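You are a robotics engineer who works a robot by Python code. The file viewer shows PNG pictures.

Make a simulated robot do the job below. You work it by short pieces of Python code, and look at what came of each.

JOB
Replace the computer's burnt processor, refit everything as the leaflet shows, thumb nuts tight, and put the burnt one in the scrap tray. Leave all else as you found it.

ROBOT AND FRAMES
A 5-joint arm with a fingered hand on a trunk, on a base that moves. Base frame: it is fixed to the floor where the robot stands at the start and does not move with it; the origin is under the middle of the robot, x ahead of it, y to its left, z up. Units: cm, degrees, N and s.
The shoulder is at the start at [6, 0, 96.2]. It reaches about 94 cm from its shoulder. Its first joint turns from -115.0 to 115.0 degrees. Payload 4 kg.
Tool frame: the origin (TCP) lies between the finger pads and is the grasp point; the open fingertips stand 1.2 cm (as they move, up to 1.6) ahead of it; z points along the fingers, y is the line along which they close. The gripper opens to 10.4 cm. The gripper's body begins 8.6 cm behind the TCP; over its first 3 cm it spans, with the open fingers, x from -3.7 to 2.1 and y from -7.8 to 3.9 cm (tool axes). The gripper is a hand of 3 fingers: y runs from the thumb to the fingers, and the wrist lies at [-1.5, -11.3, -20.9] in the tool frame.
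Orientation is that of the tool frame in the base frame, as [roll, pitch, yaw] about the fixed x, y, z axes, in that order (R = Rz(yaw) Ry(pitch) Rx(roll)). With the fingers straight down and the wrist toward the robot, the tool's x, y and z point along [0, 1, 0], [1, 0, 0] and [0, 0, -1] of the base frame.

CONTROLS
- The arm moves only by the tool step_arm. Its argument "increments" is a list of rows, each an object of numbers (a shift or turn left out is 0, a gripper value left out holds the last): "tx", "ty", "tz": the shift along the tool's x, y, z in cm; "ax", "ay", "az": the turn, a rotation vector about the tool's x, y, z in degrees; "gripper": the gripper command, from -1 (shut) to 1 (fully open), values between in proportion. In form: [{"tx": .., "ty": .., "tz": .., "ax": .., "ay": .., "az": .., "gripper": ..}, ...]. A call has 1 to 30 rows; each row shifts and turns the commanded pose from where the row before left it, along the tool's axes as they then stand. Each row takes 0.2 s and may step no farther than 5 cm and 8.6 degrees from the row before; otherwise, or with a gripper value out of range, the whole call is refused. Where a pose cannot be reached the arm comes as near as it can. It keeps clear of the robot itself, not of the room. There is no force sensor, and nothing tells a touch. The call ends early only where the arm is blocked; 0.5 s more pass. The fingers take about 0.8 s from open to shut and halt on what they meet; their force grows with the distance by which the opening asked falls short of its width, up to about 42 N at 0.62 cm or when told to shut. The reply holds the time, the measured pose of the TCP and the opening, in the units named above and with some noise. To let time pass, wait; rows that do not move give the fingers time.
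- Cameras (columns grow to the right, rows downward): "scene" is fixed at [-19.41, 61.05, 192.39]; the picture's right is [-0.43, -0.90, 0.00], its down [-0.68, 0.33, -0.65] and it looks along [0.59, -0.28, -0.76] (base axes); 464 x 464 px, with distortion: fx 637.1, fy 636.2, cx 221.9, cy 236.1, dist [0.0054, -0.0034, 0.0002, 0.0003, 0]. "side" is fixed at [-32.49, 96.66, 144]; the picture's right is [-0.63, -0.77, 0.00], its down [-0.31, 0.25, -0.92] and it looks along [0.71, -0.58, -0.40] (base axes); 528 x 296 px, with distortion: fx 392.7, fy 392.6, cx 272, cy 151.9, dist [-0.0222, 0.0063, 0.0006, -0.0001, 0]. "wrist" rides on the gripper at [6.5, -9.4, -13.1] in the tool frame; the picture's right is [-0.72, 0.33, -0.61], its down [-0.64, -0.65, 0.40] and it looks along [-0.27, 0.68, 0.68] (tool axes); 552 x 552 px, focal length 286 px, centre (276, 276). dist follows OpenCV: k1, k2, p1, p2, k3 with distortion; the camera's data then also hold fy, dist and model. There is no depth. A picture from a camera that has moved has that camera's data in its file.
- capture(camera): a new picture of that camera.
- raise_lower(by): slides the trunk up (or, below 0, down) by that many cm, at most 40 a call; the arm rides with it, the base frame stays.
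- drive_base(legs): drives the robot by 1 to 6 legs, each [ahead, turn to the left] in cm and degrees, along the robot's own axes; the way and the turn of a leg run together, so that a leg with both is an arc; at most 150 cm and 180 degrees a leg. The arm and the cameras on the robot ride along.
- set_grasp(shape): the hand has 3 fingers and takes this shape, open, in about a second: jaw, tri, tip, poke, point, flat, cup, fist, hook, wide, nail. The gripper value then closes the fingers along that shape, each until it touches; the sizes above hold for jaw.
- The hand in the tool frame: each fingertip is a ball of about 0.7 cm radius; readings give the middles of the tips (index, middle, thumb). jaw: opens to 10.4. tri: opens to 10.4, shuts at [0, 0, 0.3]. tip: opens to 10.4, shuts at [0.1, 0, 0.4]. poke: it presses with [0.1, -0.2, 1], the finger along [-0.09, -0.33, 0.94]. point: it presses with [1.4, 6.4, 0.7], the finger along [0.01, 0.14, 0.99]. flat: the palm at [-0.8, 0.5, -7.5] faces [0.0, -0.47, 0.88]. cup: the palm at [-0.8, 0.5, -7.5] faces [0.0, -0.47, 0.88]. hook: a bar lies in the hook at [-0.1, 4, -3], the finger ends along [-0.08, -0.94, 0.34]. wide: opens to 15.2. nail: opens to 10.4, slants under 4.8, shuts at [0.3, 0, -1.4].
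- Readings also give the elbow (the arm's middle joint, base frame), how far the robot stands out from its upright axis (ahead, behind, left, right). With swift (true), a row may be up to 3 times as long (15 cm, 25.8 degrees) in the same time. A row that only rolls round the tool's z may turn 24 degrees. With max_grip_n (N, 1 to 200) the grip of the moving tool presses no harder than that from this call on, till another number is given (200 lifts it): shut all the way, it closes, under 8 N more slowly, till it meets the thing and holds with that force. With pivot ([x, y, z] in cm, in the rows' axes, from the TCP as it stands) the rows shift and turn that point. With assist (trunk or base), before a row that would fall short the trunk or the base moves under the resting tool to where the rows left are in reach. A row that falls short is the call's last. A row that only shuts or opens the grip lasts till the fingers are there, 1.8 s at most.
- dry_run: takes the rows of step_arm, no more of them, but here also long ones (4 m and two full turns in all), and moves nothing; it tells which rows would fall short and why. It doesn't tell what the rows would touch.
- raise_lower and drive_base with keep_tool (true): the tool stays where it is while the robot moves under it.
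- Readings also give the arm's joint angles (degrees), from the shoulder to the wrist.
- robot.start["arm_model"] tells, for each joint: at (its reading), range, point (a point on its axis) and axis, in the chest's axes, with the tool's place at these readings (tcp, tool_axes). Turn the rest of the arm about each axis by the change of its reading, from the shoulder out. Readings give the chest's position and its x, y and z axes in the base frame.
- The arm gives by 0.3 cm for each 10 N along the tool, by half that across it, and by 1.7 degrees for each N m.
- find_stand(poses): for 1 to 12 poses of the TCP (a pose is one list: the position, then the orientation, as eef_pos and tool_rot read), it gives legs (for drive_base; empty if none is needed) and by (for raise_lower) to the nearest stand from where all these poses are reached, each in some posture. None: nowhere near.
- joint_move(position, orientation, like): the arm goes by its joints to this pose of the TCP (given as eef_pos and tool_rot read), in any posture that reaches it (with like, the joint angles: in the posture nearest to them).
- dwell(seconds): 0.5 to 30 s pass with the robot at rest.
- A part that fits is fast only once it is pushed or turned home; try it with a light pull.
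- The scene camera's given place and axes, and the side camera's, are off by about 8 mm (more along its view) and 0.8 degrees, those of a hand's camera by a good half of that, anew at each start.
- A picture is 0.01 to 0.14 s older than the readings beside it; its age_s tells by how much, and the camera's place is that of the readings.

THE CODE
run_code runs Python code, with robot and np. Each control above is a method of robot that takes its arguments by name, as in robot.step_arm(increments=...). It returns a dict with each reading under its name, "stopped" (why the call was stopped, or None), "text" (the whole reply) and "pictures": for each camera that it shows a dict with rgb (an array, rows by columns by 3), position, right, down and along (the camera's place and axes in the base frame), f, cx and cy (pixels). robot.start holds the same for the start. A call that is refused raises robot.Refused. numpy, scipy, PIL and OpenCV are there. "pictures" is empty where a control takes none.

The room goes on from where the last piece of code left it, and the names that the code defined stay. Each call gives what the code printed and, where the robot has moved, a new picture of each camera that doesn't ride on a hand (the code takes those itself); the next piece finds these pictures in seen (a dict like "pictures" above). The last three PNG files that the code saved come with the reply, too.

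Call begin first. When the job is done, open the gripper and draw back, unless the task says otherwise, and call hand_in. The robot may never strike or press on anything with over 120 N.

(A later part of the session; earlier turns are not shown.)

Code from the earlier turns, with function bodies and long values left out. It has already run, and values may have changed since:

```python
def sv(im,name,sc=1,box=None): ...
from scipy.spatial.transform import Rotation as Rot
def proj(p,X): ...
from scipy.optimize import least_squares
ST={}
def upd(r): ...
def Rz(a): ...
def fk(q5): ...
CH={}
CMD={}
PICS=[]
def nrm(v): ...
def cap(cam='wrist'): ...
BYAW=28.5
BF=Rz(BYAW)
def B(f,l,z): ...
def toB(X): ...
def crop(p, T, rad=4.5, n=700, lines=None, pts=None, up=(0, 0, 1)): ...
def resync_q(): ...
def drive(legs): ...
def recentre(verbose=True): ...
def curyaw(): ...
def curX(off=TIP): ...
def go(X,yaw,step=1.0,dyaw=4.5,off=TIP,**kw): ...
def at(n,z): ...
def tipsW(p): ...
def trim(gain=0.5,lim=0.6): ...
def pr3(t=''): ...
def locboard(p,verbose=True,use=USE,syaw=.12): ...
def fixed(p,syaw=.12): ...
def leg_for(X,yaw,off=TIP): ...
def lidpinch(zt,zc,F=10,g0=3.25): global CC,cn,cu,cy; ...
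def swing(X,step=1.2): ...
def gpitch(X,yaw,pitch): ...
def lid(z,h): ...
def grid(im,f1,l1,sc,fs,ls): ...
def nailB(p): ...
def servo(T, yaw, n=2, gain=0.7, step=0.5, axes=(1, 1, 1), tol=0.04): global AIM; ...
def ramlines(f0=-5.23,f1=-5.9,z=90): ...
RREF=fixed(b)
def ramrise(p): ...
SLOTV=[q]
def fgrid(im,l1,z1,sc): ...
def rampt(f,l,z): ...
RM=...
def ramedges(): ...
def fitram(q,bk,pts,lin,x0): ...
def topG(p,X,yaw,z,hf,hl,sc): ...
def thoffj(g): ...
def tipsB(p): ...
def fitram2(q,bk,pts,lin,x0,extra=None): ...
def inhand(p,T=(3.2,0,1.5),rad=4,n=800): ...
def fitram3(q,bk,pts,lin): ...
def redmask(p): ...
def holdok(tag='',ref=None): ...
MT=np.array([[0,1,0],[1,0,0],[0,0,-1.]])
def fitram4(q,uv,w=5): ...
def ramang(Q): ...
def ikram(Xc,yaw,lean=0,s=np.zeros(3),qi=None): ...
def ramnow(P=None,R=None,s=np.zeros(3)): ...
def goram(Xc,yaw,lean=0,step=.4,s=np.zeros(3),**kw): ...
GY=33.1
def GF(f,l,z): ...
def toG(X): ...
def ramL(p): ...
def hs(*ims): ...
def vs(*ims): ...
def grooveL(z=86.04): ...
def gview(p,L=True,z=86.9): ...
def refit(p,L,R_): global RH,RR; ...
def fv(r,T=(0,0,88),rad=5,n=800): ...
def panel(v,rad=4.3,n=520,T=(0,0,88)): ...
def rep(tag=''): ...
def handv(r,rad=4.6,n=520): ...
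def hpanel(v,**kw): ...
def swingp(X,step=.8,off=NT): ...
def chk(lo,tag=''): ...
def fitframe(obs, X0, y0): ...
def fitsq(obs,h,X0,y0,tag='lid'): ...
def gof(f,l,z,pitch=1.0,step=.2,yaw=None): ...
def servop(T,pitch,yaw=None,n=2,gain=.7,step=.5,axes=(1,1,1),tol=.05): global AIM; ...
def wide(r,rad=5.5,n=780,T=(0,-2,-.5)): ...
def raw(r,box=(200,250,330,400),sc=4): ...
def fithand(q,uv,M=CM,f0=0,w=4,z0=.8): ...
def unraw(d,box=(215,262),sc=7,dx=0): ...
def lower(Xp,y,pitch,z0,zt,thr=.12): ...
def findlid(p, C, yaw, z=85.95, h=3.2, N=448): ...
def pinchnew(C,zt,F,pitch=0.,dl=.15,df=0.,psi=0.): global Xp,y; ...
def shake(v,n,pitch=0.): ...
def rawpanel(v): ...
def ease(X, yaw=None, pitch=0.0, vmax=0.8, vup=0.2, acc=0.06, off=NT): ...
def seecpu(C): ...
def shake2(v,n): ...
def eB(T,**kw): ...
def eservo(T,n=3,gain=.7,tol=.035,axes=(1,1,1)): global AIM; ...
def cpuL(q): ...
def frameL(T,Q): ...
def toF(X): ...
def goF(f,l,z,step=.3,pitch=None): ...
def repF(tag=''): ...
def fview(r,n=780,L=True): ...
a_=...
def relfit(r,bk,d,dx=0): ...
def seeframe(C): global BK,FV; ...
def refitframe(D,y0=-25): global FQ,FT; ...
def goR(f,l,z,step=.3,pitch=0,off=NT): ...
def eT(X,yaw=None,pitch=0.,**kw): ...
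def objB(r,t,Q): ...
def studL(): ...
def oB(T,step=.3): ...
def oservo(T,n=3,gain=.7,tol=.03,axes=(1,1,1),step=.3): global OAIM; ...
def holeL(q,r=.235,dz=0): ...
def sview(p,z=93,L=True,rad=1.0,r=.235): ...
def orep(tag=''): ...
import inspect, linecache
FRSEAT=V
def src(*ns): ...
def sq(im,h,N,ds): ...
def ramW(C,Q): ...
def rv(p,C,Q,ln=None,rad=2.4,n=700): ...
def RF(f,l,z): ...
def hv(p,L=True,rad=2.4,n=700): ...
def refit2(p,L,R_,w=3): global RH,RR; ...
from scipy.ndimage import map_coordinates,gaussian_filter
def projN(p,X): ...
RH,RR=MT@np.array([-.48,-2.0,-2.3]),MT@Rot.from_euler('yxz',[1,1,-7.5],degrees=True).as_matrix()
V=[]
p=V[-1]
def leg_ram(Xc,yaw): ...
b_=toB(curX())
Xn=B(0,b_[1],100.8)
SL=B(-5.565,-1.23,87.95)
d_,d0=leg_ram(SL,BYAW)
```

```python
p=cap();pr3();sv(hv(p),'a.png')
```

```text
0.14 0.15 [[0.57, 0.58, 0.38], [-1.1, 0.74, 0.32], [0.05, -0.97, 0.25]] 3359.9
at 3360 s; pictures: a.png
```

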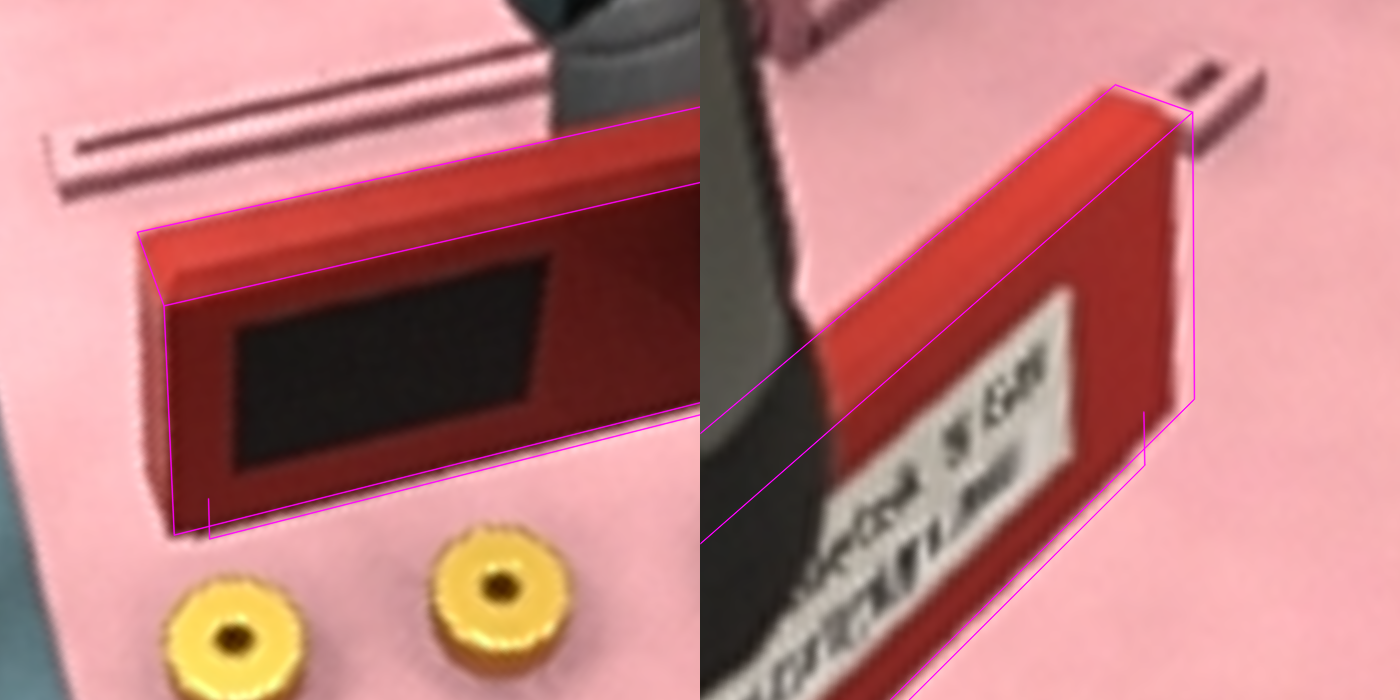

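```python
HREF=p
drive([[d_-.3,0]]);resync_q();recentre();holdok();print(toB(curX()))
Xn=B(-5.3,.9,99);eT(Xn);holdok()
Xn=B(-5.3,.9,95.5);eT(Xn);p,dp=trim(.7,1.2);print(dp);p=holdok()
print(locboard(p,False)[0][:3]@BF)
sv(hv(p),'a.png');sv(p['rgb'],'b.png',1.6)
```

```text
stopped None chest [ -9.11  32.49 112.25] -55.56 shoulder B [-52.28   2.32 112.25] err (array([-0.27,  0.06,  0.09]), array([-0.18, -0.  ,  0.26]))
recentre [-0.1   0.   -0.08] [-0.04  0.04  0.09] 0.004
 overlap 0.951 0.14 0.15
[ -4.4    9.58 101.09]
 overlap 0.919 0.23 0.29
[ 0.05 -0.09 -0.05]
 overlap 0.93 0.16 0.26
[-0.14  0.02 -0.  ]
at 3367 s; pictures: scene, side, a.png, b.png
```

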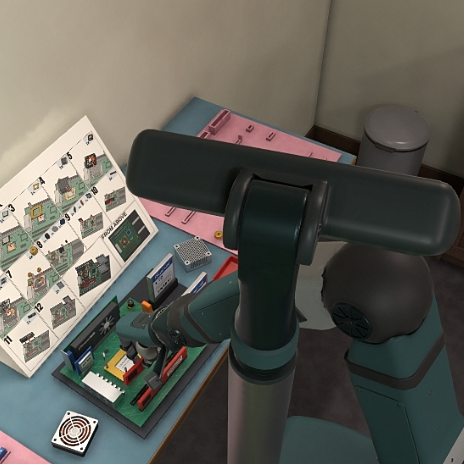

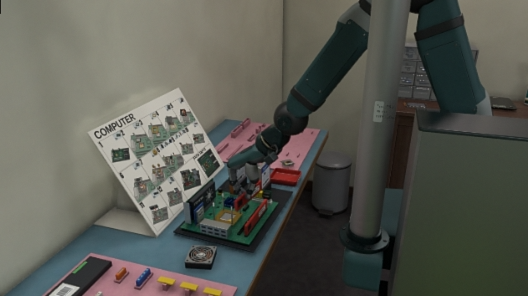

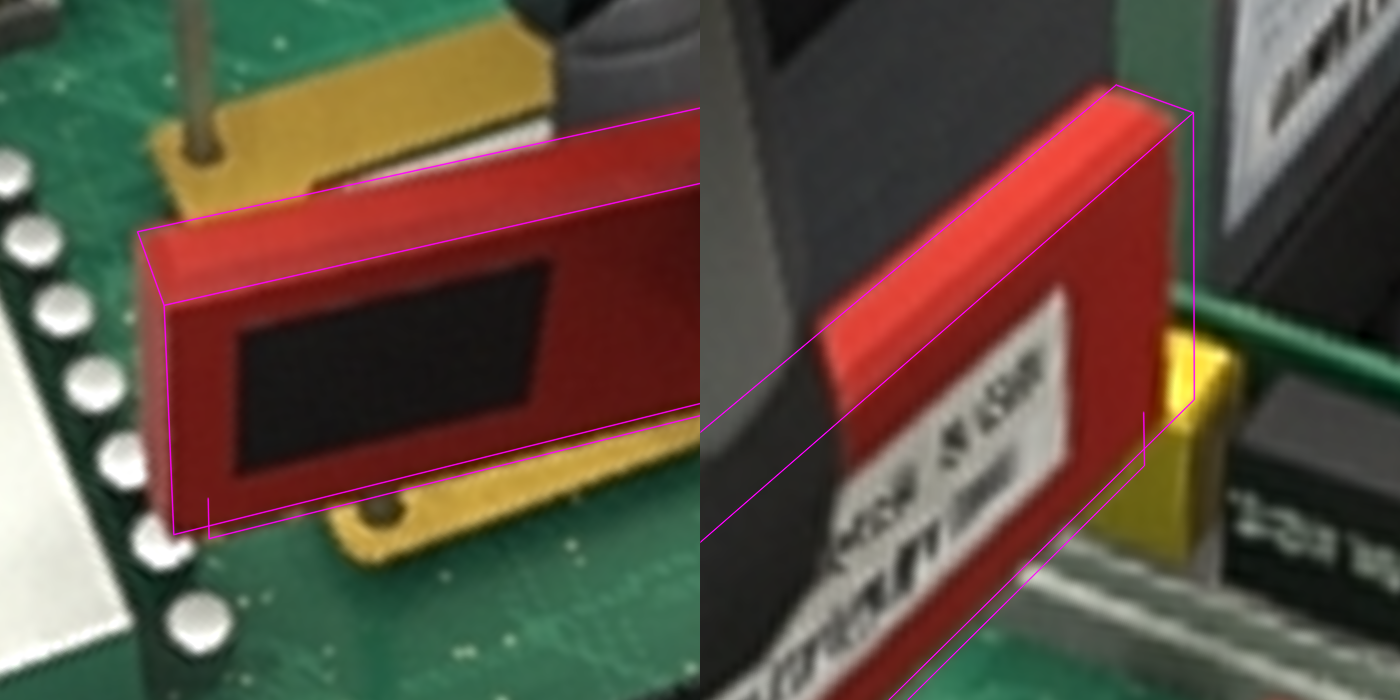

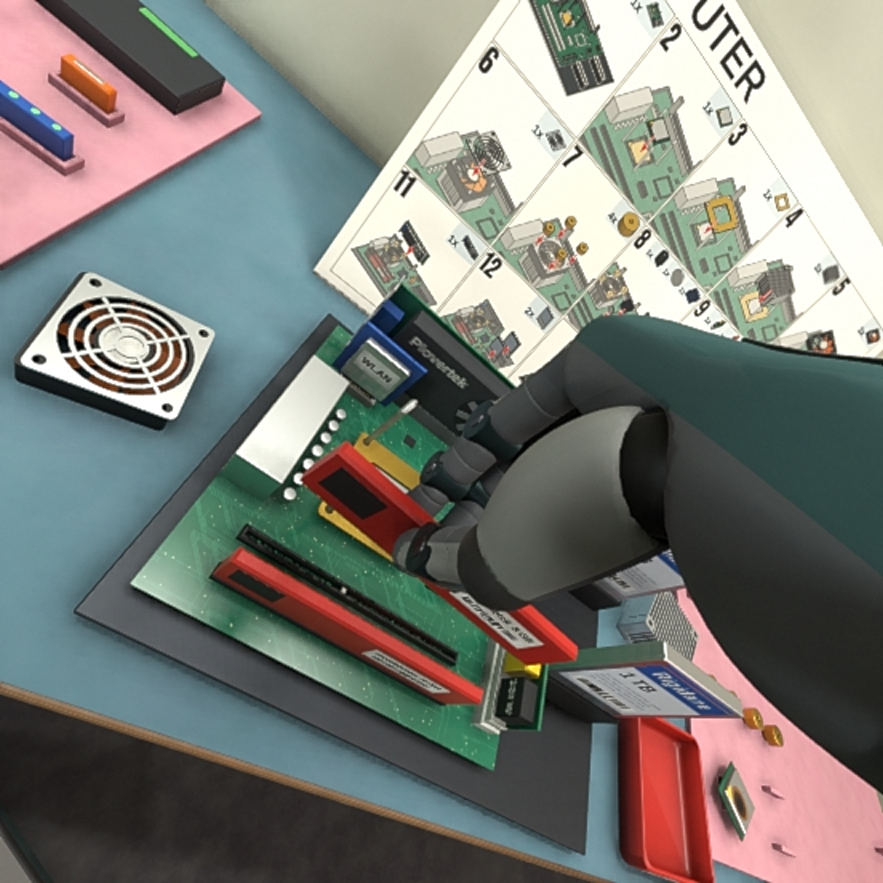

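```python
refit2(p,dict(ft=(133,232),nt=(165,308),nb=(168,542),TL=(237,332),TR=(553,258),BR=(528,402),BL=(235,479)),dict(rnb=(465,413),rnt=(471,120),rft=(400,86)))
P,R=p['tool'];C=P+R@RH;Q=R@RR
def onface(uv):
    d=nrm(p['along']+p['right']*(uv[0]-p['cx'])/p['f']+p['down']*(uv[1]-p['cy'])/p['f']);o=Q.T@(p['position']-C);d=Q.T@d;return o+d*(-.31-o[0])/d[0]
print('white',onface(gview.R(365,284)[1:]),onface(gview.R(370,458)[1:]))
print(ramang(Q),leg_ram(SL,BYAW))
q=fixed(p)
ims=[]
for qq in (q,SLOTV[0],fixed(FRSEAT[2])):
    ims.append(hs(*[topG(qq,B(-5.565,l,0),BYAW,87.45,1,1.2,190) for l in(5.1,-.25,-7.56)]))
sv(vs(*ims),'a.png');print(toB(q['position']),toB(SLOTV[0]['position']))
```

```text
fit (fwd,left,up; lean,roll,yaw) [-0.38 -1.99 -2.39  3.57  4.31  0.47] [-0.7  0.4 -0.5  0.3 -0.1  0.   0.4 -0.3  0.7 -0.2  0.4 -0.   0.3 -0.5  0.6  0.3 -0.1  0.2 -0.7 -0.3  0.9]
white [-0.31 -5.28  1.94] [-0.31 -5.32  0.43]
[ 3.48  4.25 26.  ] (np.float64(-2.1797156770120347), np.float64(2.9805443269713696))
[-14.03   7.58 108.84] [-14.69   6.37 107.04]
at 3367 s; pictures: a.png
```

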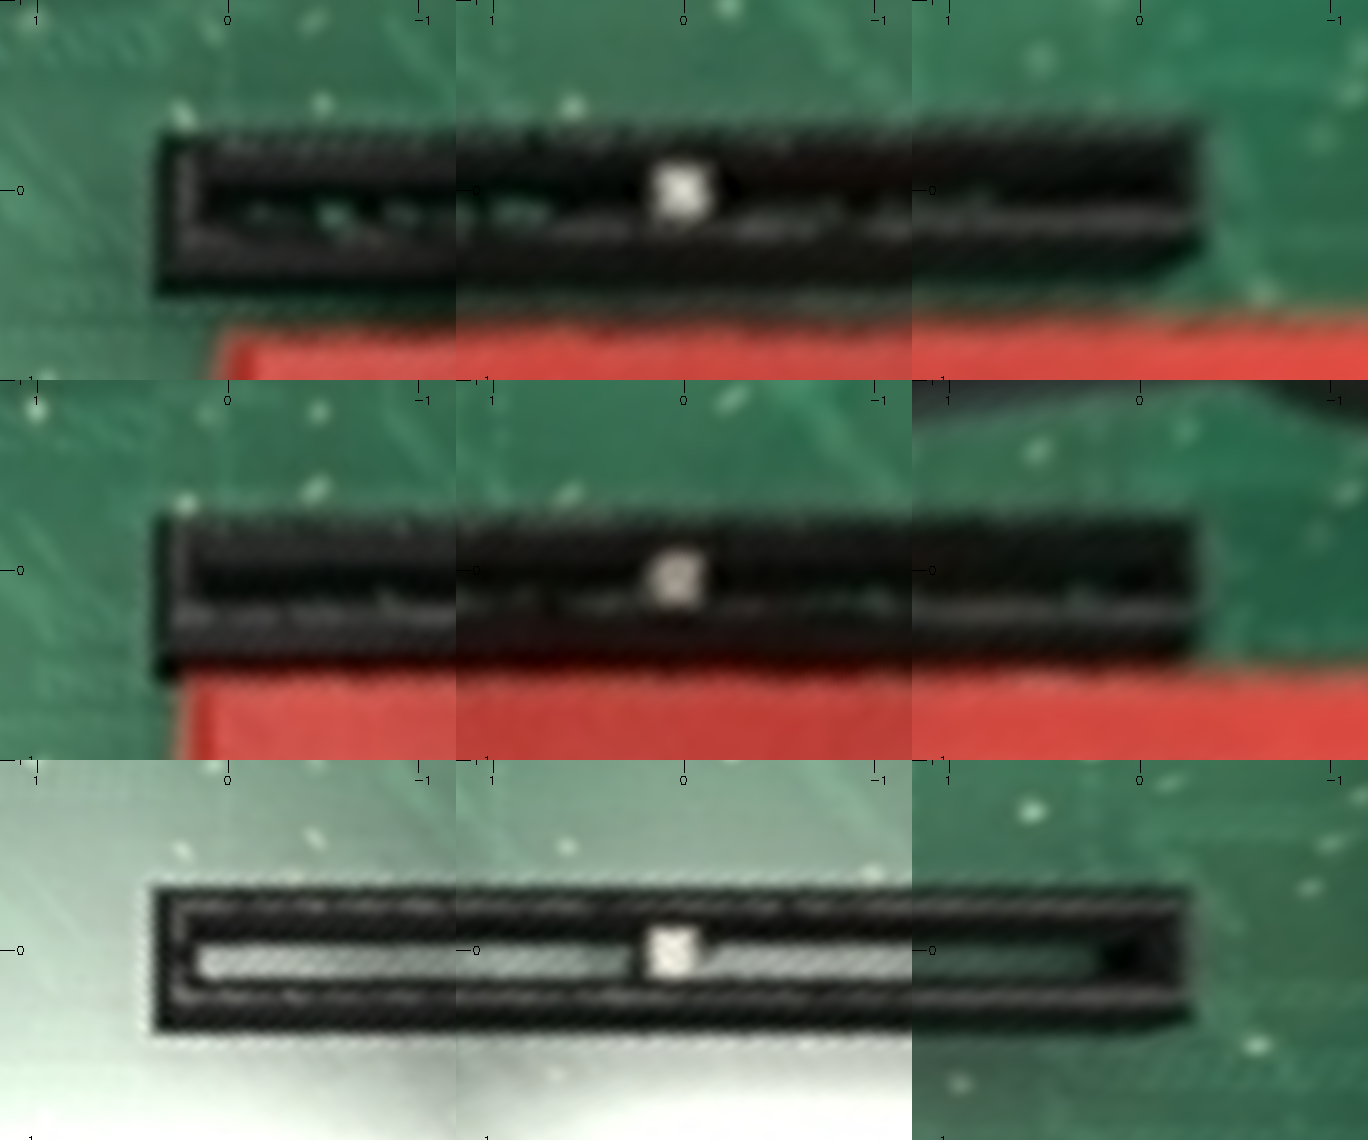

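```python
RM['WT']=np.array([-.31,-5.3,1.94]);RM['WB']=np.array([-.31,-5.3,.43])
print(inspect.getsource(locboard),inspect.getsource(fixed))
HREF=p
drive([[-2.5,0]]);resync_q();recentre();holdok()
goram(B(-5.5,-1.23,93.0),BYAW+.35,0,step=.4);p,dp=trim(.7,1.2);print(dp)
goram(B(-5.5,-1.23,90.8),BYAW+.35,0,step=.4);upd(robot.dwell(seconds=.5));p=holdok()
q=fixed(p);X_,a_=ramnow(*q['tool']);print(toB(X_),a_,locboard(p,False)[0])
sv(hv(p),'a.png');sv(hs(*[topG(q,B(-5.565,l,0),BYAW,87.45,1.2,1.2,190) for l in(5.1,-.25,-7.56)]),'b.png')
```

```text
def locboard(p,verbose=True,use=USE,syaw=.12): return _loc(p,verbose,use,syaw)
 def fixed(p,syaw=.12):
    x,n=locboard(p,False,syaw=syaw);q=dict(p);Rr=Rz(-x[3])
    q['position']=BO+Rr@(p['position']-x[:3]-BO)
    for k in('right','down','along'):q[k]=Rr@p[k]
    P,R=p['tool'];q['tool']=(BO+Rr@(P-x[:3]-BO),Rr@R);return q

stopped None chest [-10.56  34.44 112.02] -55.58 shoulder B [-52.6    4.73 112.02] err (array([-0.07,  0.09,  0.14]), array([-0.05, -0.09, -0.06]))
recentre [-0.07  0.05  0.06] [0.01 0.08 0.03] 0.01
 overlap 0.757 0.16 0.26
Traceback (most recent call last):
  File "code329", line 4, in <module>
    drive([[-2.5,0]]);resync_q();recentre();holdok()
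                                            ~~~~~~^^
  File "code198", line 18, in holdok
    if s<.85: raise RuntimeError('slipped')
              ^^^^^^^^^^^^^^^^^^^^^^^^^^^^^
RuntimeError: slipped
at 3368 s; pictures: scene, side
```

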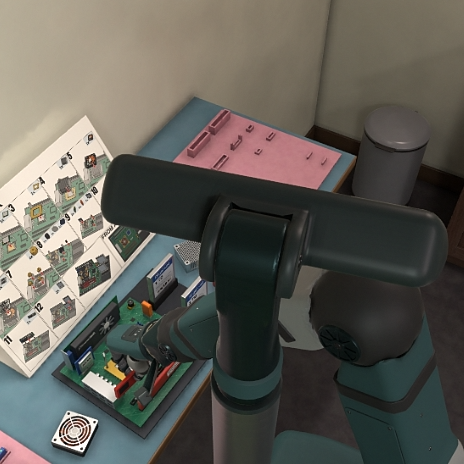

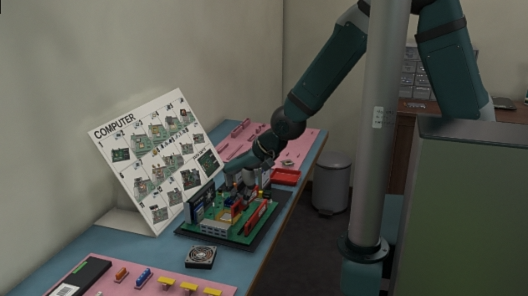

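```python
p=PICS[-1];sv(hv(p),'a.png')
```

```text
at 3368 s; pictures: a.png
```

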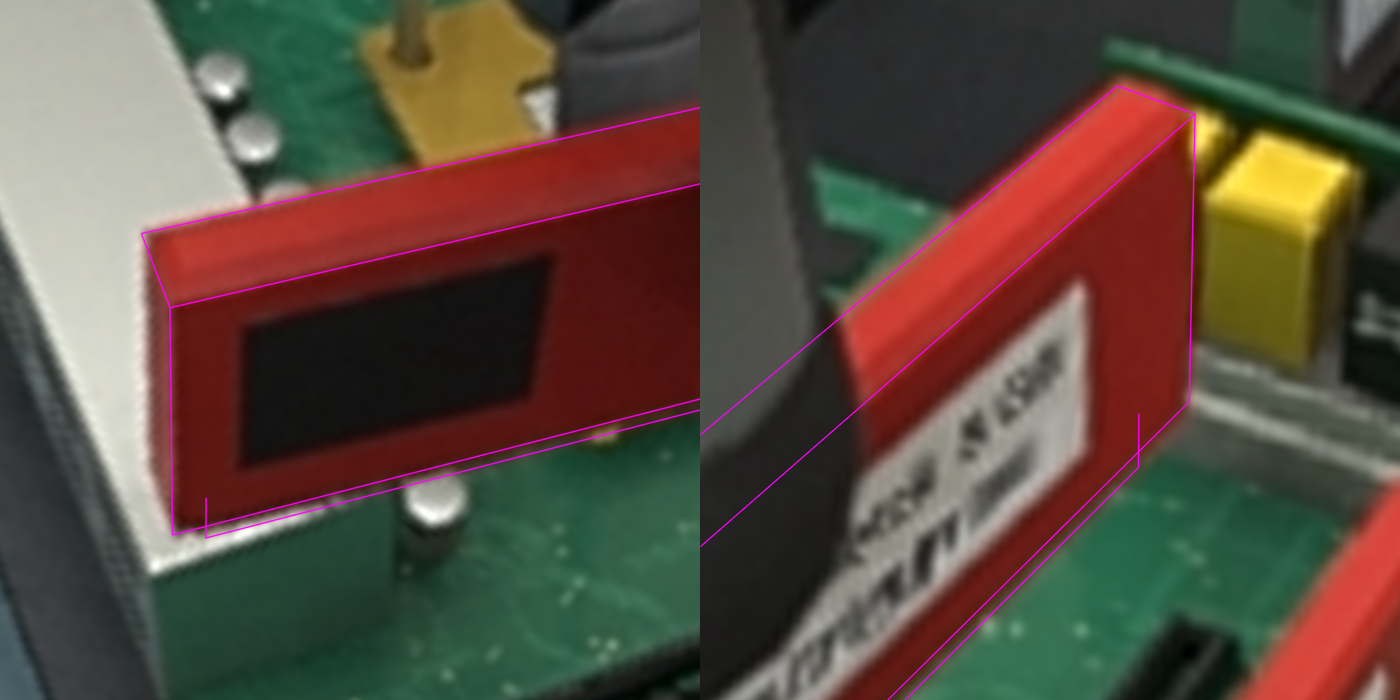

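```python
print(toB(ramnow()[0]),ramnow()[1])
goram(B(-5.4,-1.23,93.0),BYAW+.2,0,step=.4);p,dp=trim(.7,1.2);print(dp)
goram(B(-5.4,-1.23,90.8),BYAW+.2,0,step=.4);upd(robot.dwell(seconds=.5));p=cap();pr3()
q=fixed(p);X_,a_=ramnow(*q['tool']);print(toB(X_),a_,locboard(p,False)[0])
sv(hv(p),'a.png');sv(hs(*[topG(q,B(-5.565,l,0),BYAW,87.45,1.2,1.2,190) for l in(5.1,-.25,-7.56)]),'b.png');sv(p['rgb'],'c.png',1.6)
```

```text
[-6.08  1.26 93.36] [ 3.43  4.25 25.99]
[ 0.06 -0.06 -0.03]
 0.16 0.26 [[0.63, 0.55, 0.47], [-1.1, 0.74, 0.32], [-0.02, -1.11, 0.29]] 3371.9
[-5.46 -1.15 90.79] [-0.12 -0.34 29.41] [0. 0. 0. 0.]
at 3372 s; pictures: scene, side, a.png, b.png, c.png
```

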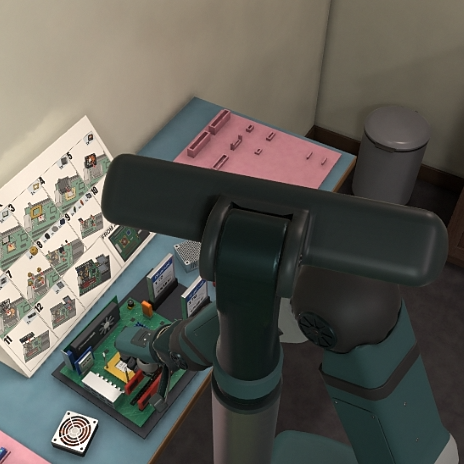

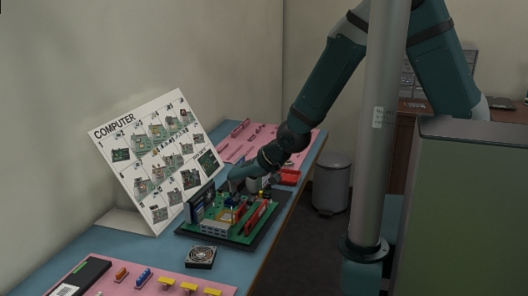

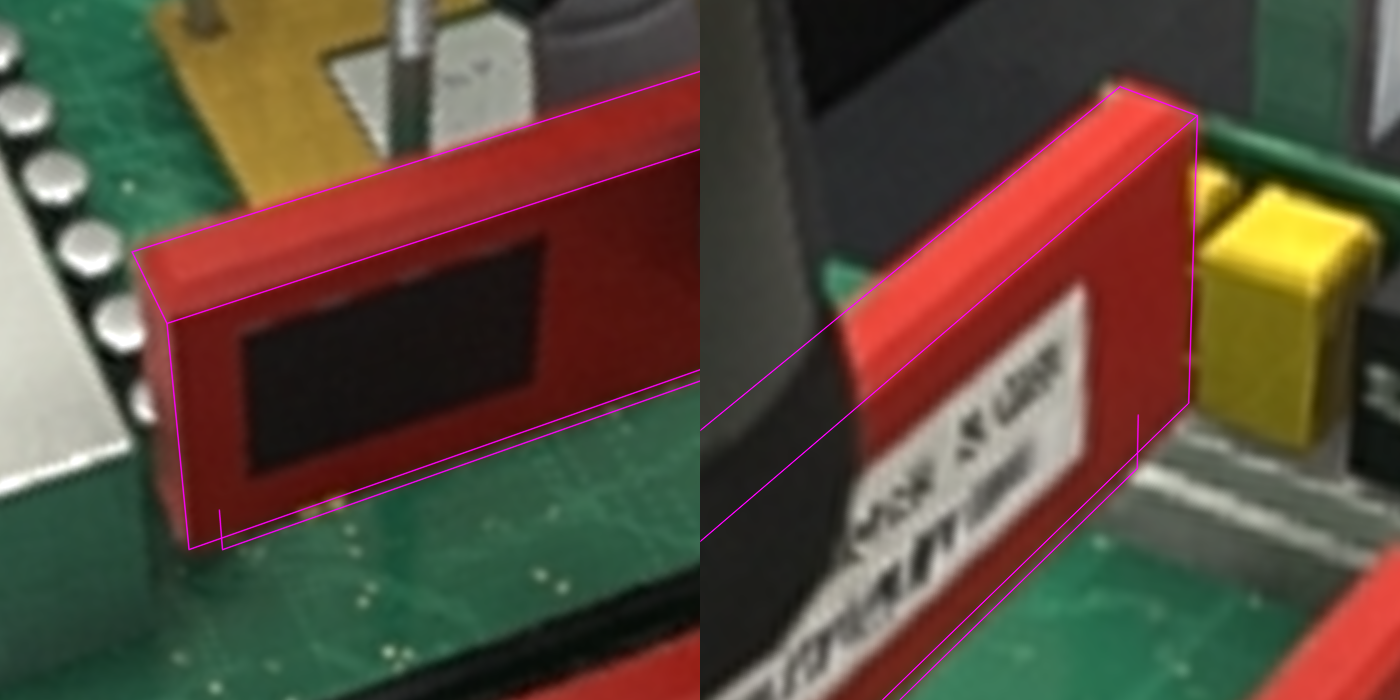

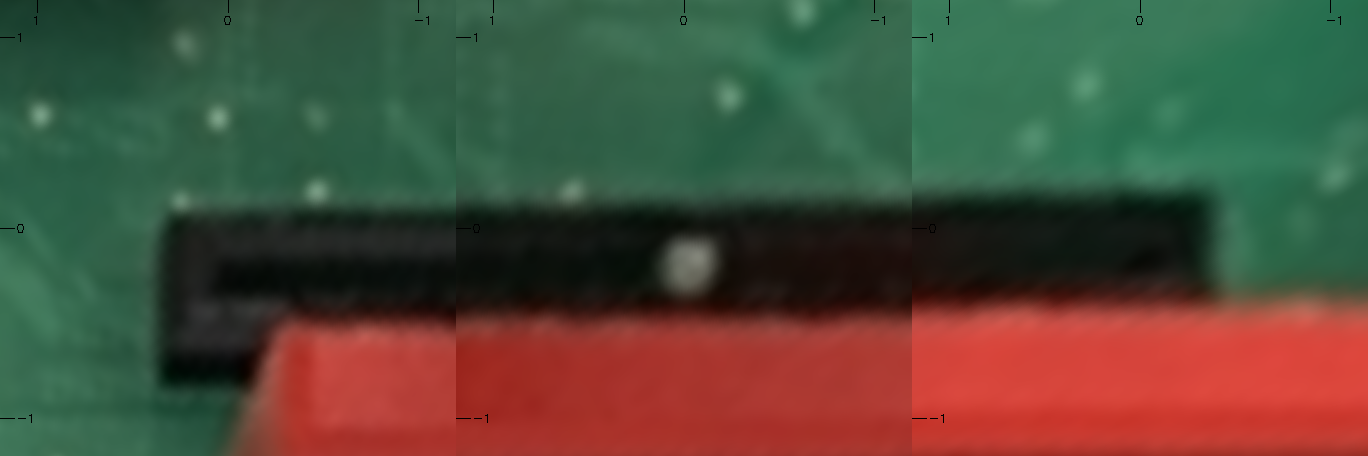

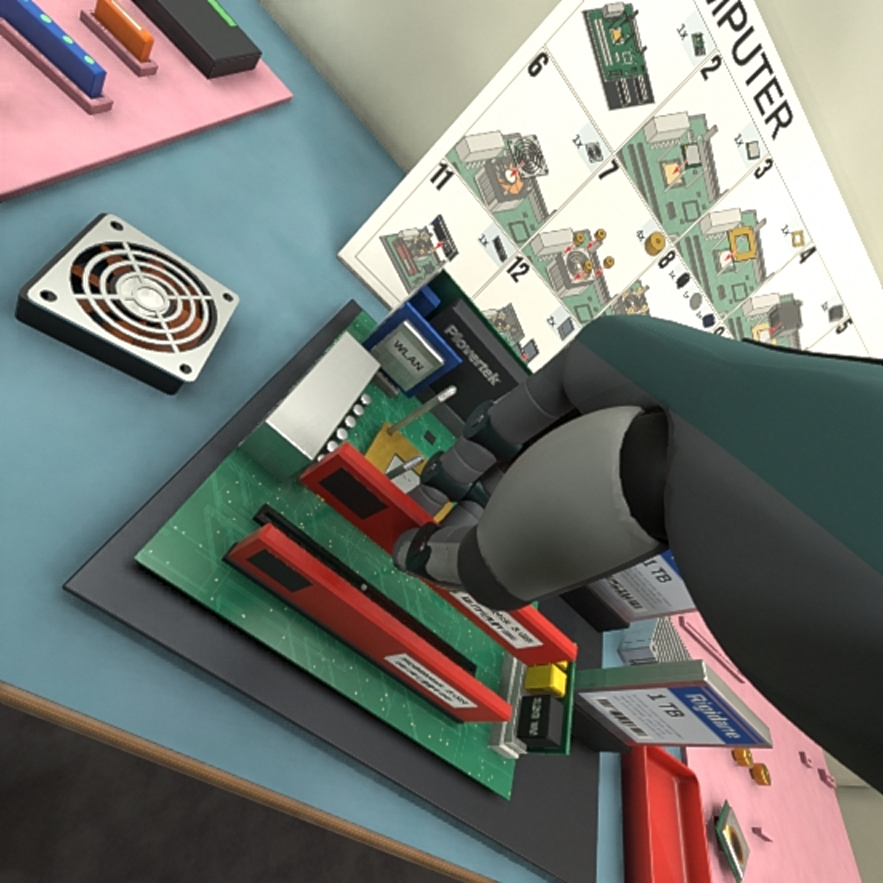

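```python
def _E(a,b,n,sig,inn): return (np.array(a,float),np.array(b,float),n,sig,np.array(inn,float))
xn=-.31
REDG=[_E([xn,6.05,2.17],[xn,4.15,2.17],8,'K',[0,0,-1]),_E([xn,6.05,.6],[xn,4.15,.6],8,'K',[0,0,1]),_E([xn,6.2,2.0],[xn,6.2,.8],6,'K',[0,-1,0]),_E([xn,4.01,2.0],[xn,4.01,.8],6,'K',[0,1,0]),
 _E([xn,-5.3,1.75],[xn,-5.3,.6],6,'W',[0,1,0]),_E([xn,-5.1,1.94],[xn,-3.6,1.94],6,'W',[0,0,-1]),_E([xn,-5.1,.43],[xn,-2.6,.43],6,'W',[0,0,1]),
 _E([.32,6.4,2.5],[.32,3.9,2.5],8,'S',[-1,0,0]),_E([.32,-6.5,2.5],[.32,-3.8,2.5],8,'S',[-1,0,0]),_E([.2,-6.68,2.5],[-.2,-6.68,2.5],3,'S',[0,1,0]),_E([xn,-6.67,2.3],[xn,-6.67,.2],8,'S',[0,1,0]),
 _E([.32,6.68,2.3],[.32,6.68,.3],6,'S',[0,-1,0])]
def ramedges(p,C,Q,win=3.):
    im=p['rgb'].astype(float);S={'K':-im[...,0],'W':im[...,1],'S':im[...,0]-1.3*im[...,1]};out=[]
    ts=np.arange(-win,win+.01,.1)
    for ei,(a,b,n,sig,inn) in enumerate(REDG):
        for t in np.linspace(0,1,n):
            s=a+(b-a)*t;u=proj(p,C+Q@s);d=proj(p,C+Q@(s+.05*nrm(b-a)))-u;d/=np.linalg.norm(d);nn=np.array([-d[1],d[0]])
            if nn@(proj(p,C+Q@(s+.05*inn))-u)<0:nn=-nn
            pr=np.mean([map_coordinates(S[sig],[(u[1]+k*d[1]+ts*nn[1]),(u[0]+k*d[0]+ts*nn[0])],order=1) for k in(-1,0,1)],0)
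            from scipy.ndimage import gaussian_filter1d as g1
            g=g1(pr,6,order=1,mode='nearest')*10;j=int(np.argmax(g))
            if g[j]>12 and 2<j<len(ts)-3: out.append((ei,s,u+ts[j]*nn,nn))
    return out
def ramfit(p,C,Q,free=(1,1,1,1,1,1),pri=(.3,.3,.3,3,3,3),wins=(5,3,2.5),verbose=True):
    free=np.array(free,bool);pri=np.array(pri,float);v=np.zeros(6)
    def pose(v): return C+Q@v[:3],Q@Rot.from_euler('yxz',v[3:],degrees=True).as_matrix()
    for w in wins:
        ob=ramedges(p,*pose(v),w);Sx=np.array([o[1] for o in ob]);U=np.array([o[2] for o in ob]);N=np.array([o[3] for o in ob])
        def res(x):
            vv=np.zeros(6);vv[free]=x;c,q=pose(vv);return np.r_[((proj(p,c+Sx@q.T)-U)*N).sum(1),x/pri[free]]
        o=least_squares(res,v[free],loss='soft_l1',f_scale=.4);v[free]=o.x
    r=o.fun[:len(ob)];ramfit.res=[round(float(np.mean([r[i] for i,b in enumerate(ob) if b[0]==e] or [np.nan])),1) for e in range(len(REDG))]
    if verbose: print('  n',len(ob),'rms',round(float(np.std(r)),2),'dv',v,ramfit.res)
    return pose(v)
R2C=B(-7.555,-1.23,87.5)
for nm,qq in [('now',p),('prev',fixed(PICS[-3])),('slotv',SLOTV[0]),('rref',RREF),('frseat',fixed(FRSEAT[1]))]:
    C2,Q2=ramfit(qq,R2C,BF);print(nm,'ram2',toB(C2),ramang(Q2))
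C1,Q1=ramfit(RREF,B(-5.565,-1.23,87.5),BF);print('rref ram1',toB(C1),ramang(Q1))
P,R=p['tool'];C1,Q1=ramfit(p,P+R@RH,R@RR);print('now ram1',toB(C1),ramang(Q1))
```

```text
n 79 rms 0.28 dv [-0.21 -0.08  0.11 -0.03 -0.08  0.62] [-0.2, 0.1, 0.1, -0.2, -0.0, 0.0, -0.0, 0.4, -0.1, 0.2, -0.0, -0.4]
now ram2 [-7.76 -1.31 87.61] [-0.03 -0.08 29.69]
  n 78 rms 0.18 dv [-0.03  0.01  0.16  0.49  0.19  0.51] [0.0, 0.0, 0.0, -0.0, 0.0, 0.2, 0.1, 0.0, -0.1, 0.1, -0.0, -0.0]
prev ram2 [-7.59 -1.22 87.66] [ 0.49  0.19 29.58]
  n 79 rms 0.38 dv [-0.06 -0.01  0.07  0.53 -0.32  0.03] [-0.3, 0.1, 0.2, -0.2, -0.0, 0.1, 0.0, 0.9, -0.1, 0.1, -0.0, -0.3]
slotv ram2 [-7.61 -1.24 87.57] [ 0.53 -0.32 29.1 ]
  n 67 rms 0.46 dv [-0.06 -0.02  0.06  0.32 -0.52  0.01] [-0.3, 0.1, 0.2, -0.1, 0.1, -0.8, -0.1, 0.8, -0.1, 0.2, -0.2, -0.4]
rref ram2 [-7.61 -1.25 87.56] [ 0.32 -0.52 29.08]
  n 77 rms 0.33 dv [-0.03 -0.03  0.02  0.4  -0.16  0.11] [-0.1, -0.2, 0.5, 0.3, 0.6, 0.0, 0.4, -0.1, 0.1, 0.0, -0.3, -0.3]
frseat ram2 [-7.59 -1.26 87.52] [ 0.4  -0.16 29.18]
  n 42 rms 0.8 dv [-0.17 -0.06 -0.04  6.73 -1.47 -1.26] [0.7, -0.1, 0.2, 0.3, nan, nan, -0.1, -1.2, nan, 0.3, -0.4, 0.1]
rref ram1 [-5.74 -1.29 87.46] [ 6.72 -1.47 27.81]
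  n 79 rms 0.33 dv [ 0.   -0.01  0.    0.12 -0.19  0.08] [-0.3, 0.2, 0.0, -0.2, -0.3, -0.3, -0.1, 0.6, 0.0, 0.2, 0.2, -0.4]
now ram1 [-5.46 -1.17 90.79] [ 0.01 -0.53 29.49]
at 3372 s; pictures: none, as the robot has not moved
```

```python
R2=[B(-7.76,-1.31,87.61),Rz(29.6)]
def rrep(tag='',upd_=True):
    global RH,RR
    p=cap();P,R=p['tool']
    C1,Q1=ramfit(p,P+R@RH,R@RR,verbose=False);r1=ramfit.res
    C2,Q2=ramfit(p,*R2,pri=(.3,.3,.1,.5,.3,1),verbose=False);r2=ramfit.res
    if upd_: RH,RR=R.T@(C1-P),R.T@Q1
    Y=Rz(ramang(Q2)[2]-.1);rel=lambda s:Y.T@(C1+Q1@np.array(s)-C2)-[2.01,.01,0]
    rrep.c=rel([0,0,0]);rrep.a=ramang(Q1)-[0,0,ramang(Q2)[2]-.1];rrep.C2=C2;rrep.e=(P-CMD['p'])@BF
    print(tag,'rel',rrep.c,'ang',rrep.a,'tongue L',rel([0,6.35,-.5])+[0,-6.35,.5],'R',rel([0,-6.35,-.5])+[0,6.35,.5],'ram2',toB(C2),'err',rrep.e,'gap',ST['finger_gap'],'maxres',np.nanmax(np.abs(r1)),np.nanmax(np.abs(r2)))
    return p
def rmove(d,dyaw=0,dlean=0,step=.25):
    X0,a=ramnow();goram(X0+BF@np.array(d,float),a[2]+dyaw,a[0]+dlean,step=step);upd(robot.dwell(seconds=.5))
rmove([-.2,-.1,-1.2],.05);p=rrep()
rmove([-.7*rrep.c[0],-.7*rrep.c[1],-.7],-.7*rrep.a[2]);p=rrep()
sv(hv(p),'a.png');sv(p['rgb'],'c.png',1.6)
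```

```text
rel [ 0.06 -0.03  1.98] ang [-0.22 -0.07  0.08] tongue L [ 0.06 -0.03  1.97] R [ 0.07 -0.03  1.98] ram2 [-7.71 -1.34 87.69] err [-0.02 -0.03  0.04] gap 0.16 maxres 0.5 0.5
 rel [0.04 0.08 1.31] ang [-0.31 -0.05  0.12] tongue L [0.03 0.08 1.31] R [0.06 0.08 1.32] ram2 [-7.78 -1.31 87.66] err [-0.08  0.09  0.04] gap 0.15 maxres 0.5 0.6
at 3375 s; pictures: scene, side, a.png, c.png
```

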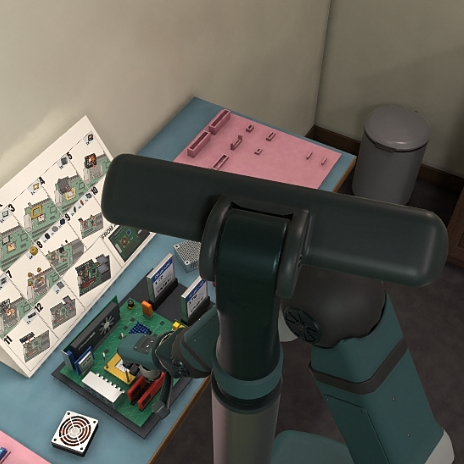

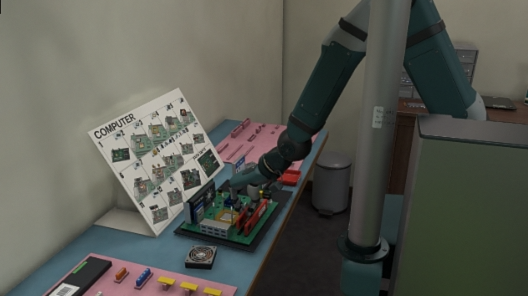

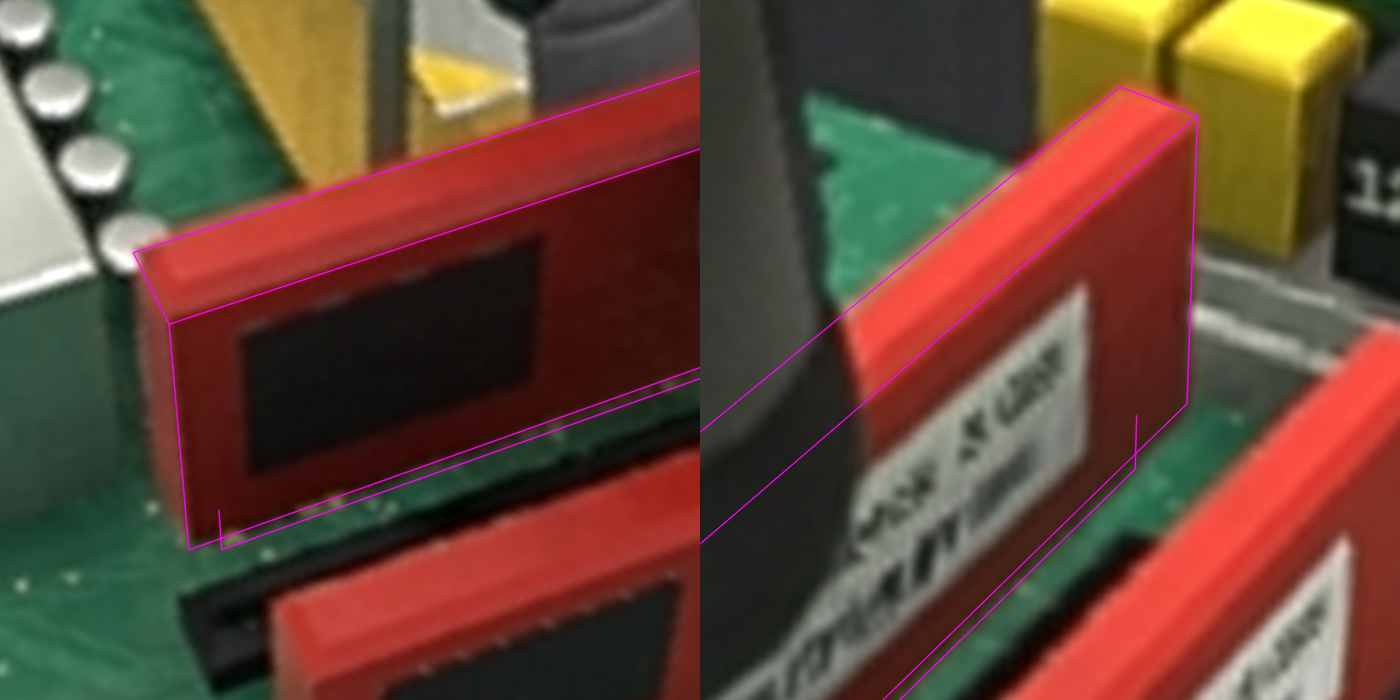

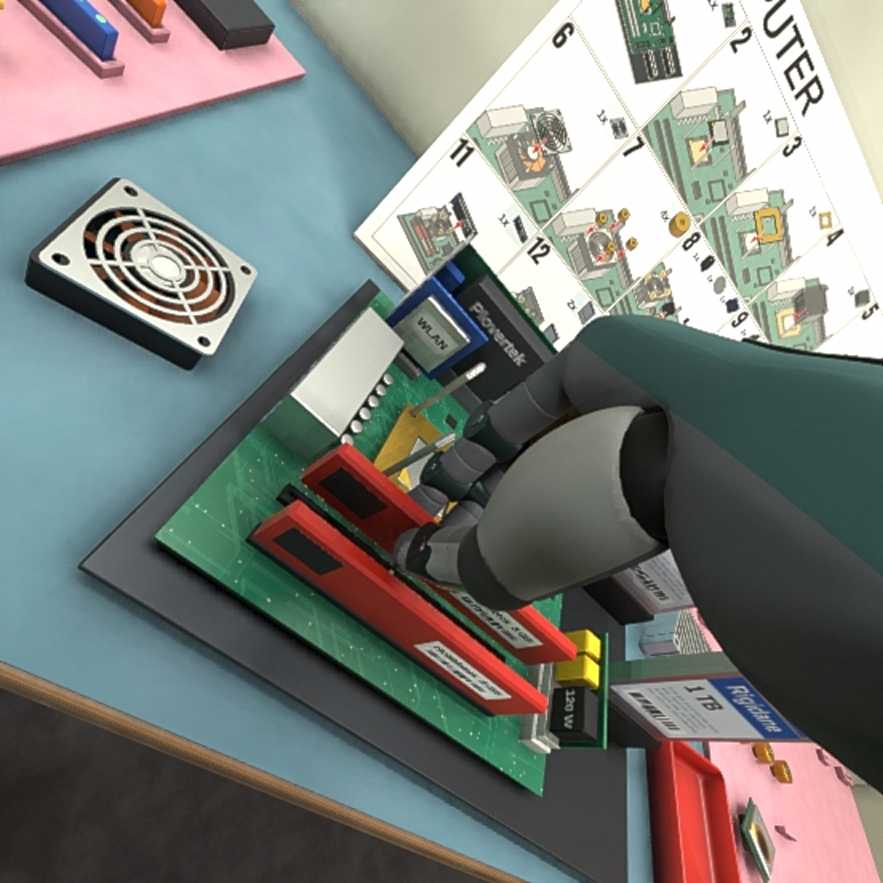

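```python
rmove([-.03,-.05,-.55]);p=rrep()
for k in range(3):
    if abs(rrep.c[0])>.1 or abs(rrep.c[1])>.12 or abs(rrep.a[2])>.5: print('off');break
    rmove([-.5*rrep.c[0],-.5*rrep.c[1],-.2],step=.1);p=rrep()
    if rrep.e[2]>.2:break
sv(hv(p),'a.png')
```

```text
rel [-0.03  0.07  0.72] ang [-1.79 -0.04 -0.72] tongue L [0.07 0.07 0.71] R [-0.09  0.07  0.72] ram2 [-7.77 -1.31 87.7 ] err [-0.15  0.1   0.05] gap 0.05 maxres 0.6 0.4
off
at 3377 s; pictures: scene, side, a.png
```

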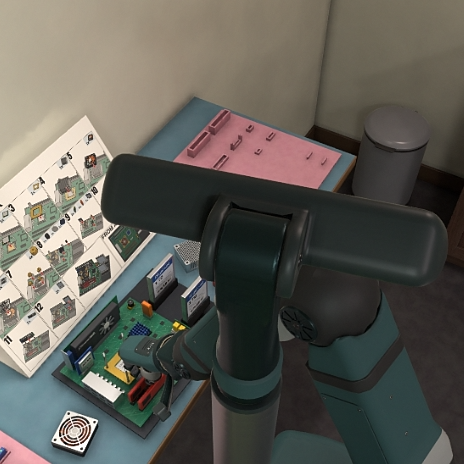

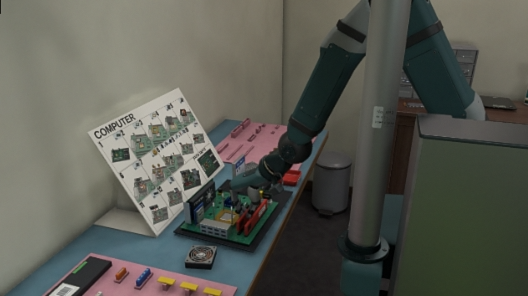

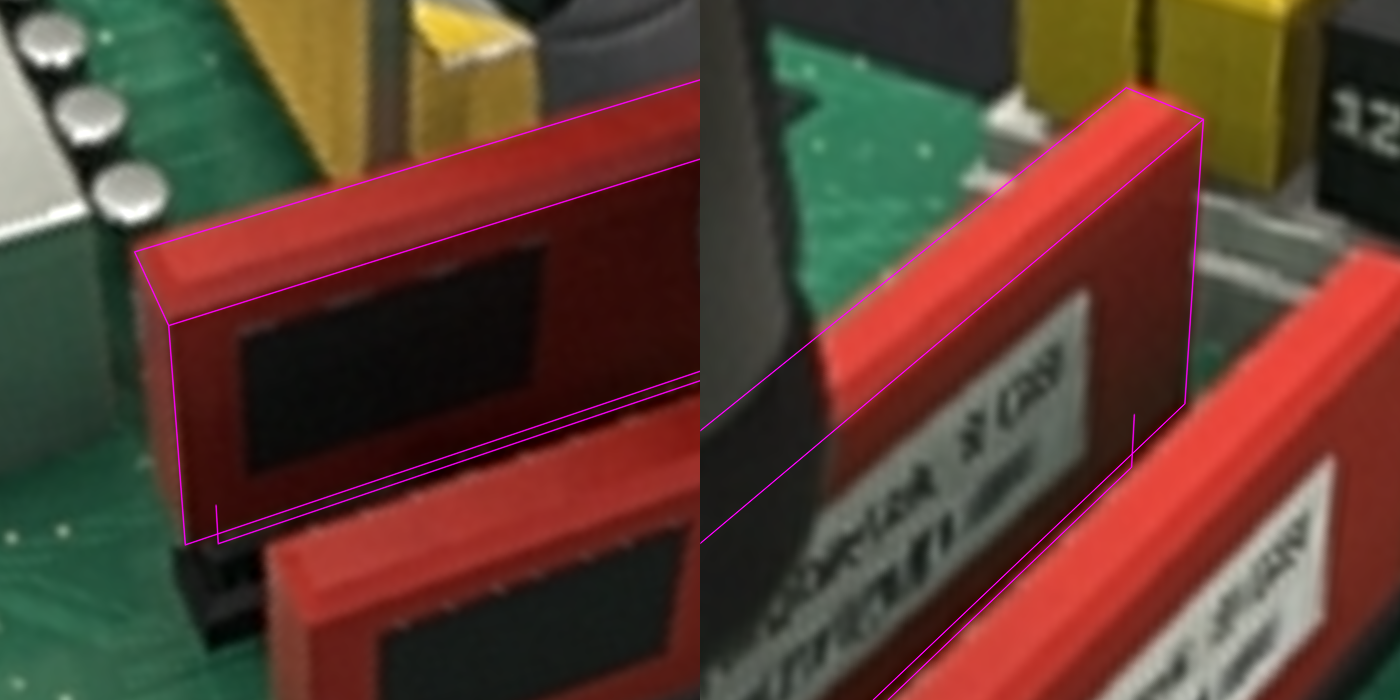

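```python
rmove([0.02,-.06,-.05],.45,1.0,step=.1);p=rrep()
for k in range(3):
    if abs(rrep.c[0])>.1 or abs(rrep.c[1])>.12 or abs(rrep.a[2])>.7: print('off');break
    rmove([-.5*rrep.c[0],-.5*rrep.c[1],-.2],step=.1);p=rrep()
    if rrep.e[2]>.2 or rrep.c[2]<.2:break
sv(hv(p),'a.png')
```

```text
rel [-0.02  0.03  0.65] ang [ 0.06 -0.23  0.32] tongue L [-0.06  0.02  0.63] R [0.01 0.03 0.68] ram2 [-7.76 -1.33 87.66] err [-0.14  0.11 -0.02] gap 0.17 maxres 0.5 0.5
 rel [0.04 0.05 0.49] ang [ 0.21 -0.24  0.38] tongue L [-0.    0.05  0.46] R [0.08 0.05 0.51] ram2 [-7.76 -1.35 87.66] err [-0.08  0.13  0.02] gap 0.17 maxres 0.5 0.5
 rel [0.07 0.03 0.37] ang [ 0.56 -0.31  0.44] tongue L [0.02 0.02 0.33] R [0.11 0.02 0.4 ] ram2 [-7.79 -1.32 87.7 ] err [-0.07  0.16  0.13] gap 0.18 maxres 0.6 0.6
 rel [ 0.04 -0.02  0.26] ang [ 2.06 -0.11  0.23] tongue L [ 0.   -0.03  0.25] R [ 0.05 -0.03  0.27] ram2 [-7.75 -1.32 87.67] err [0.03 0.11 0.18] gap 0.18 maxres 0.7 0.6
at 3382 s; pictures: scene, side, a.png
```

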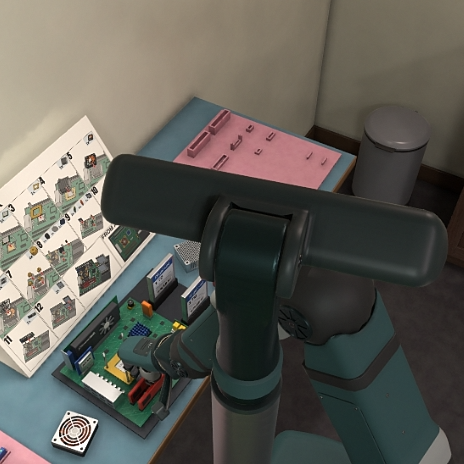

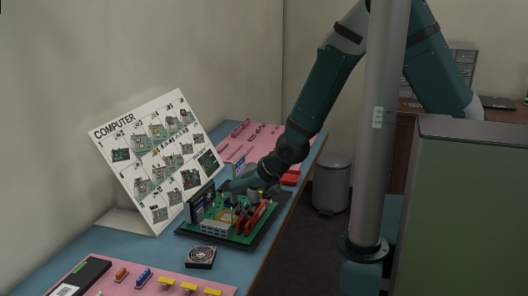

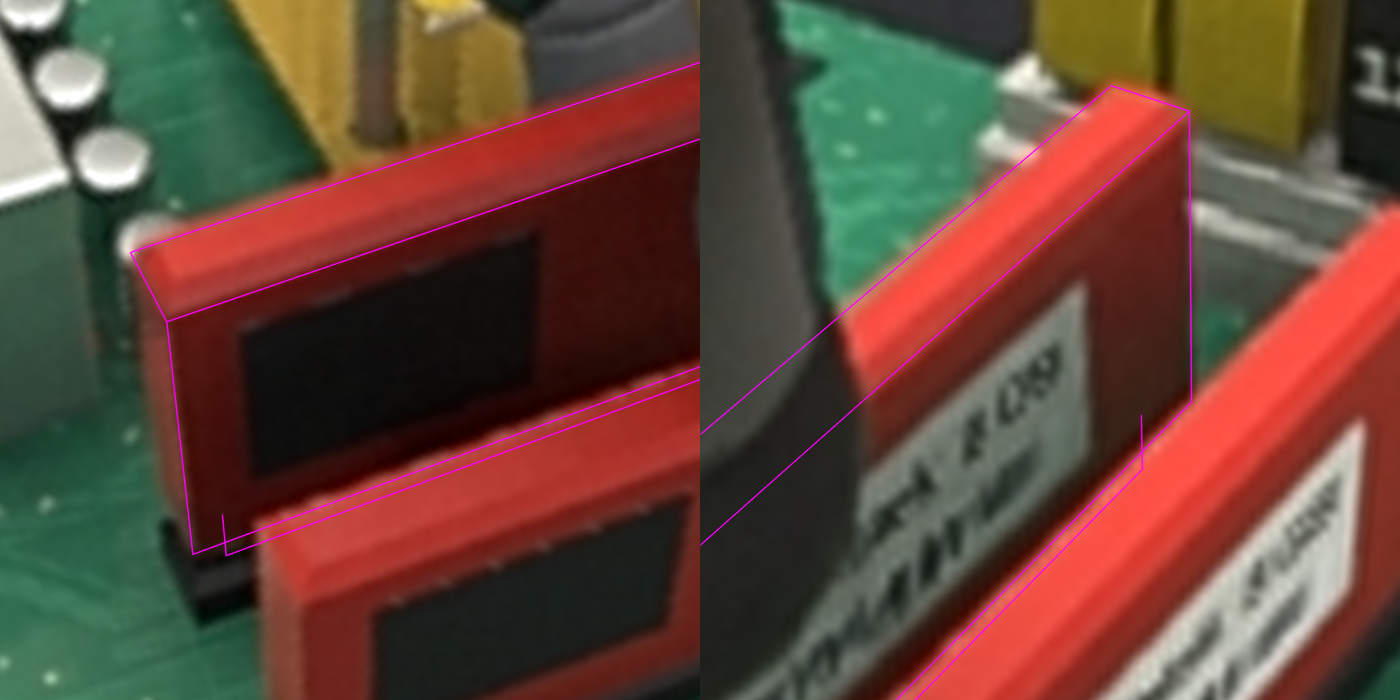

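```python
for k in range(2):
    go(curX()+BF@[-.03,0,-.15],curyaw(),step=.1) if False else rmove([-.03,0,-.15],step=.08)
    p=rrep();print(np.round([toB(t) for t in tipsW(p)],2).tolist())
    if rrep.e[2]>.4 or rrep.c[2]<.05:break
sv(hs(crop(p,B(-6.3,1.5,90),3,700),crop(p,B(-6.3,4.7,88.3),2,700)),'a.png')
```

```text
rel [ 0.06 -0.03  0.16] ang [ 3.15 -0.32  0.27] tongue L [-0.   -0.03  0.12] R [ 0.06 -0.03  0.19] ram2 [-7.79 -1.32 87.64] err [0.04 0.12 0.2 ] gap 0.18 maxres 0.8 0.5
[[-4.83, 1.53, 89.5], [-4.65, -0.24, 89.65], [-6.46, 0.84, 89.61]]
 rel [-0.04  0.01  0.16] ang [ 4.73 -0.34  0.65] tongue L [-0.15  0.01  0.13] R [-0.01  0.01  0.2 ] ram2 [-7.76 -1.33 87.67] err [0.08 0.12 0.34] gap 0.08 maxres 1.9 0.6
[[-4.82, 1.53, 89.5], [-4.64, -0.25, 89.65], [-6.32, 0.81, 89.64]]
at 3384 s; pictures: scene, side, a.png
```

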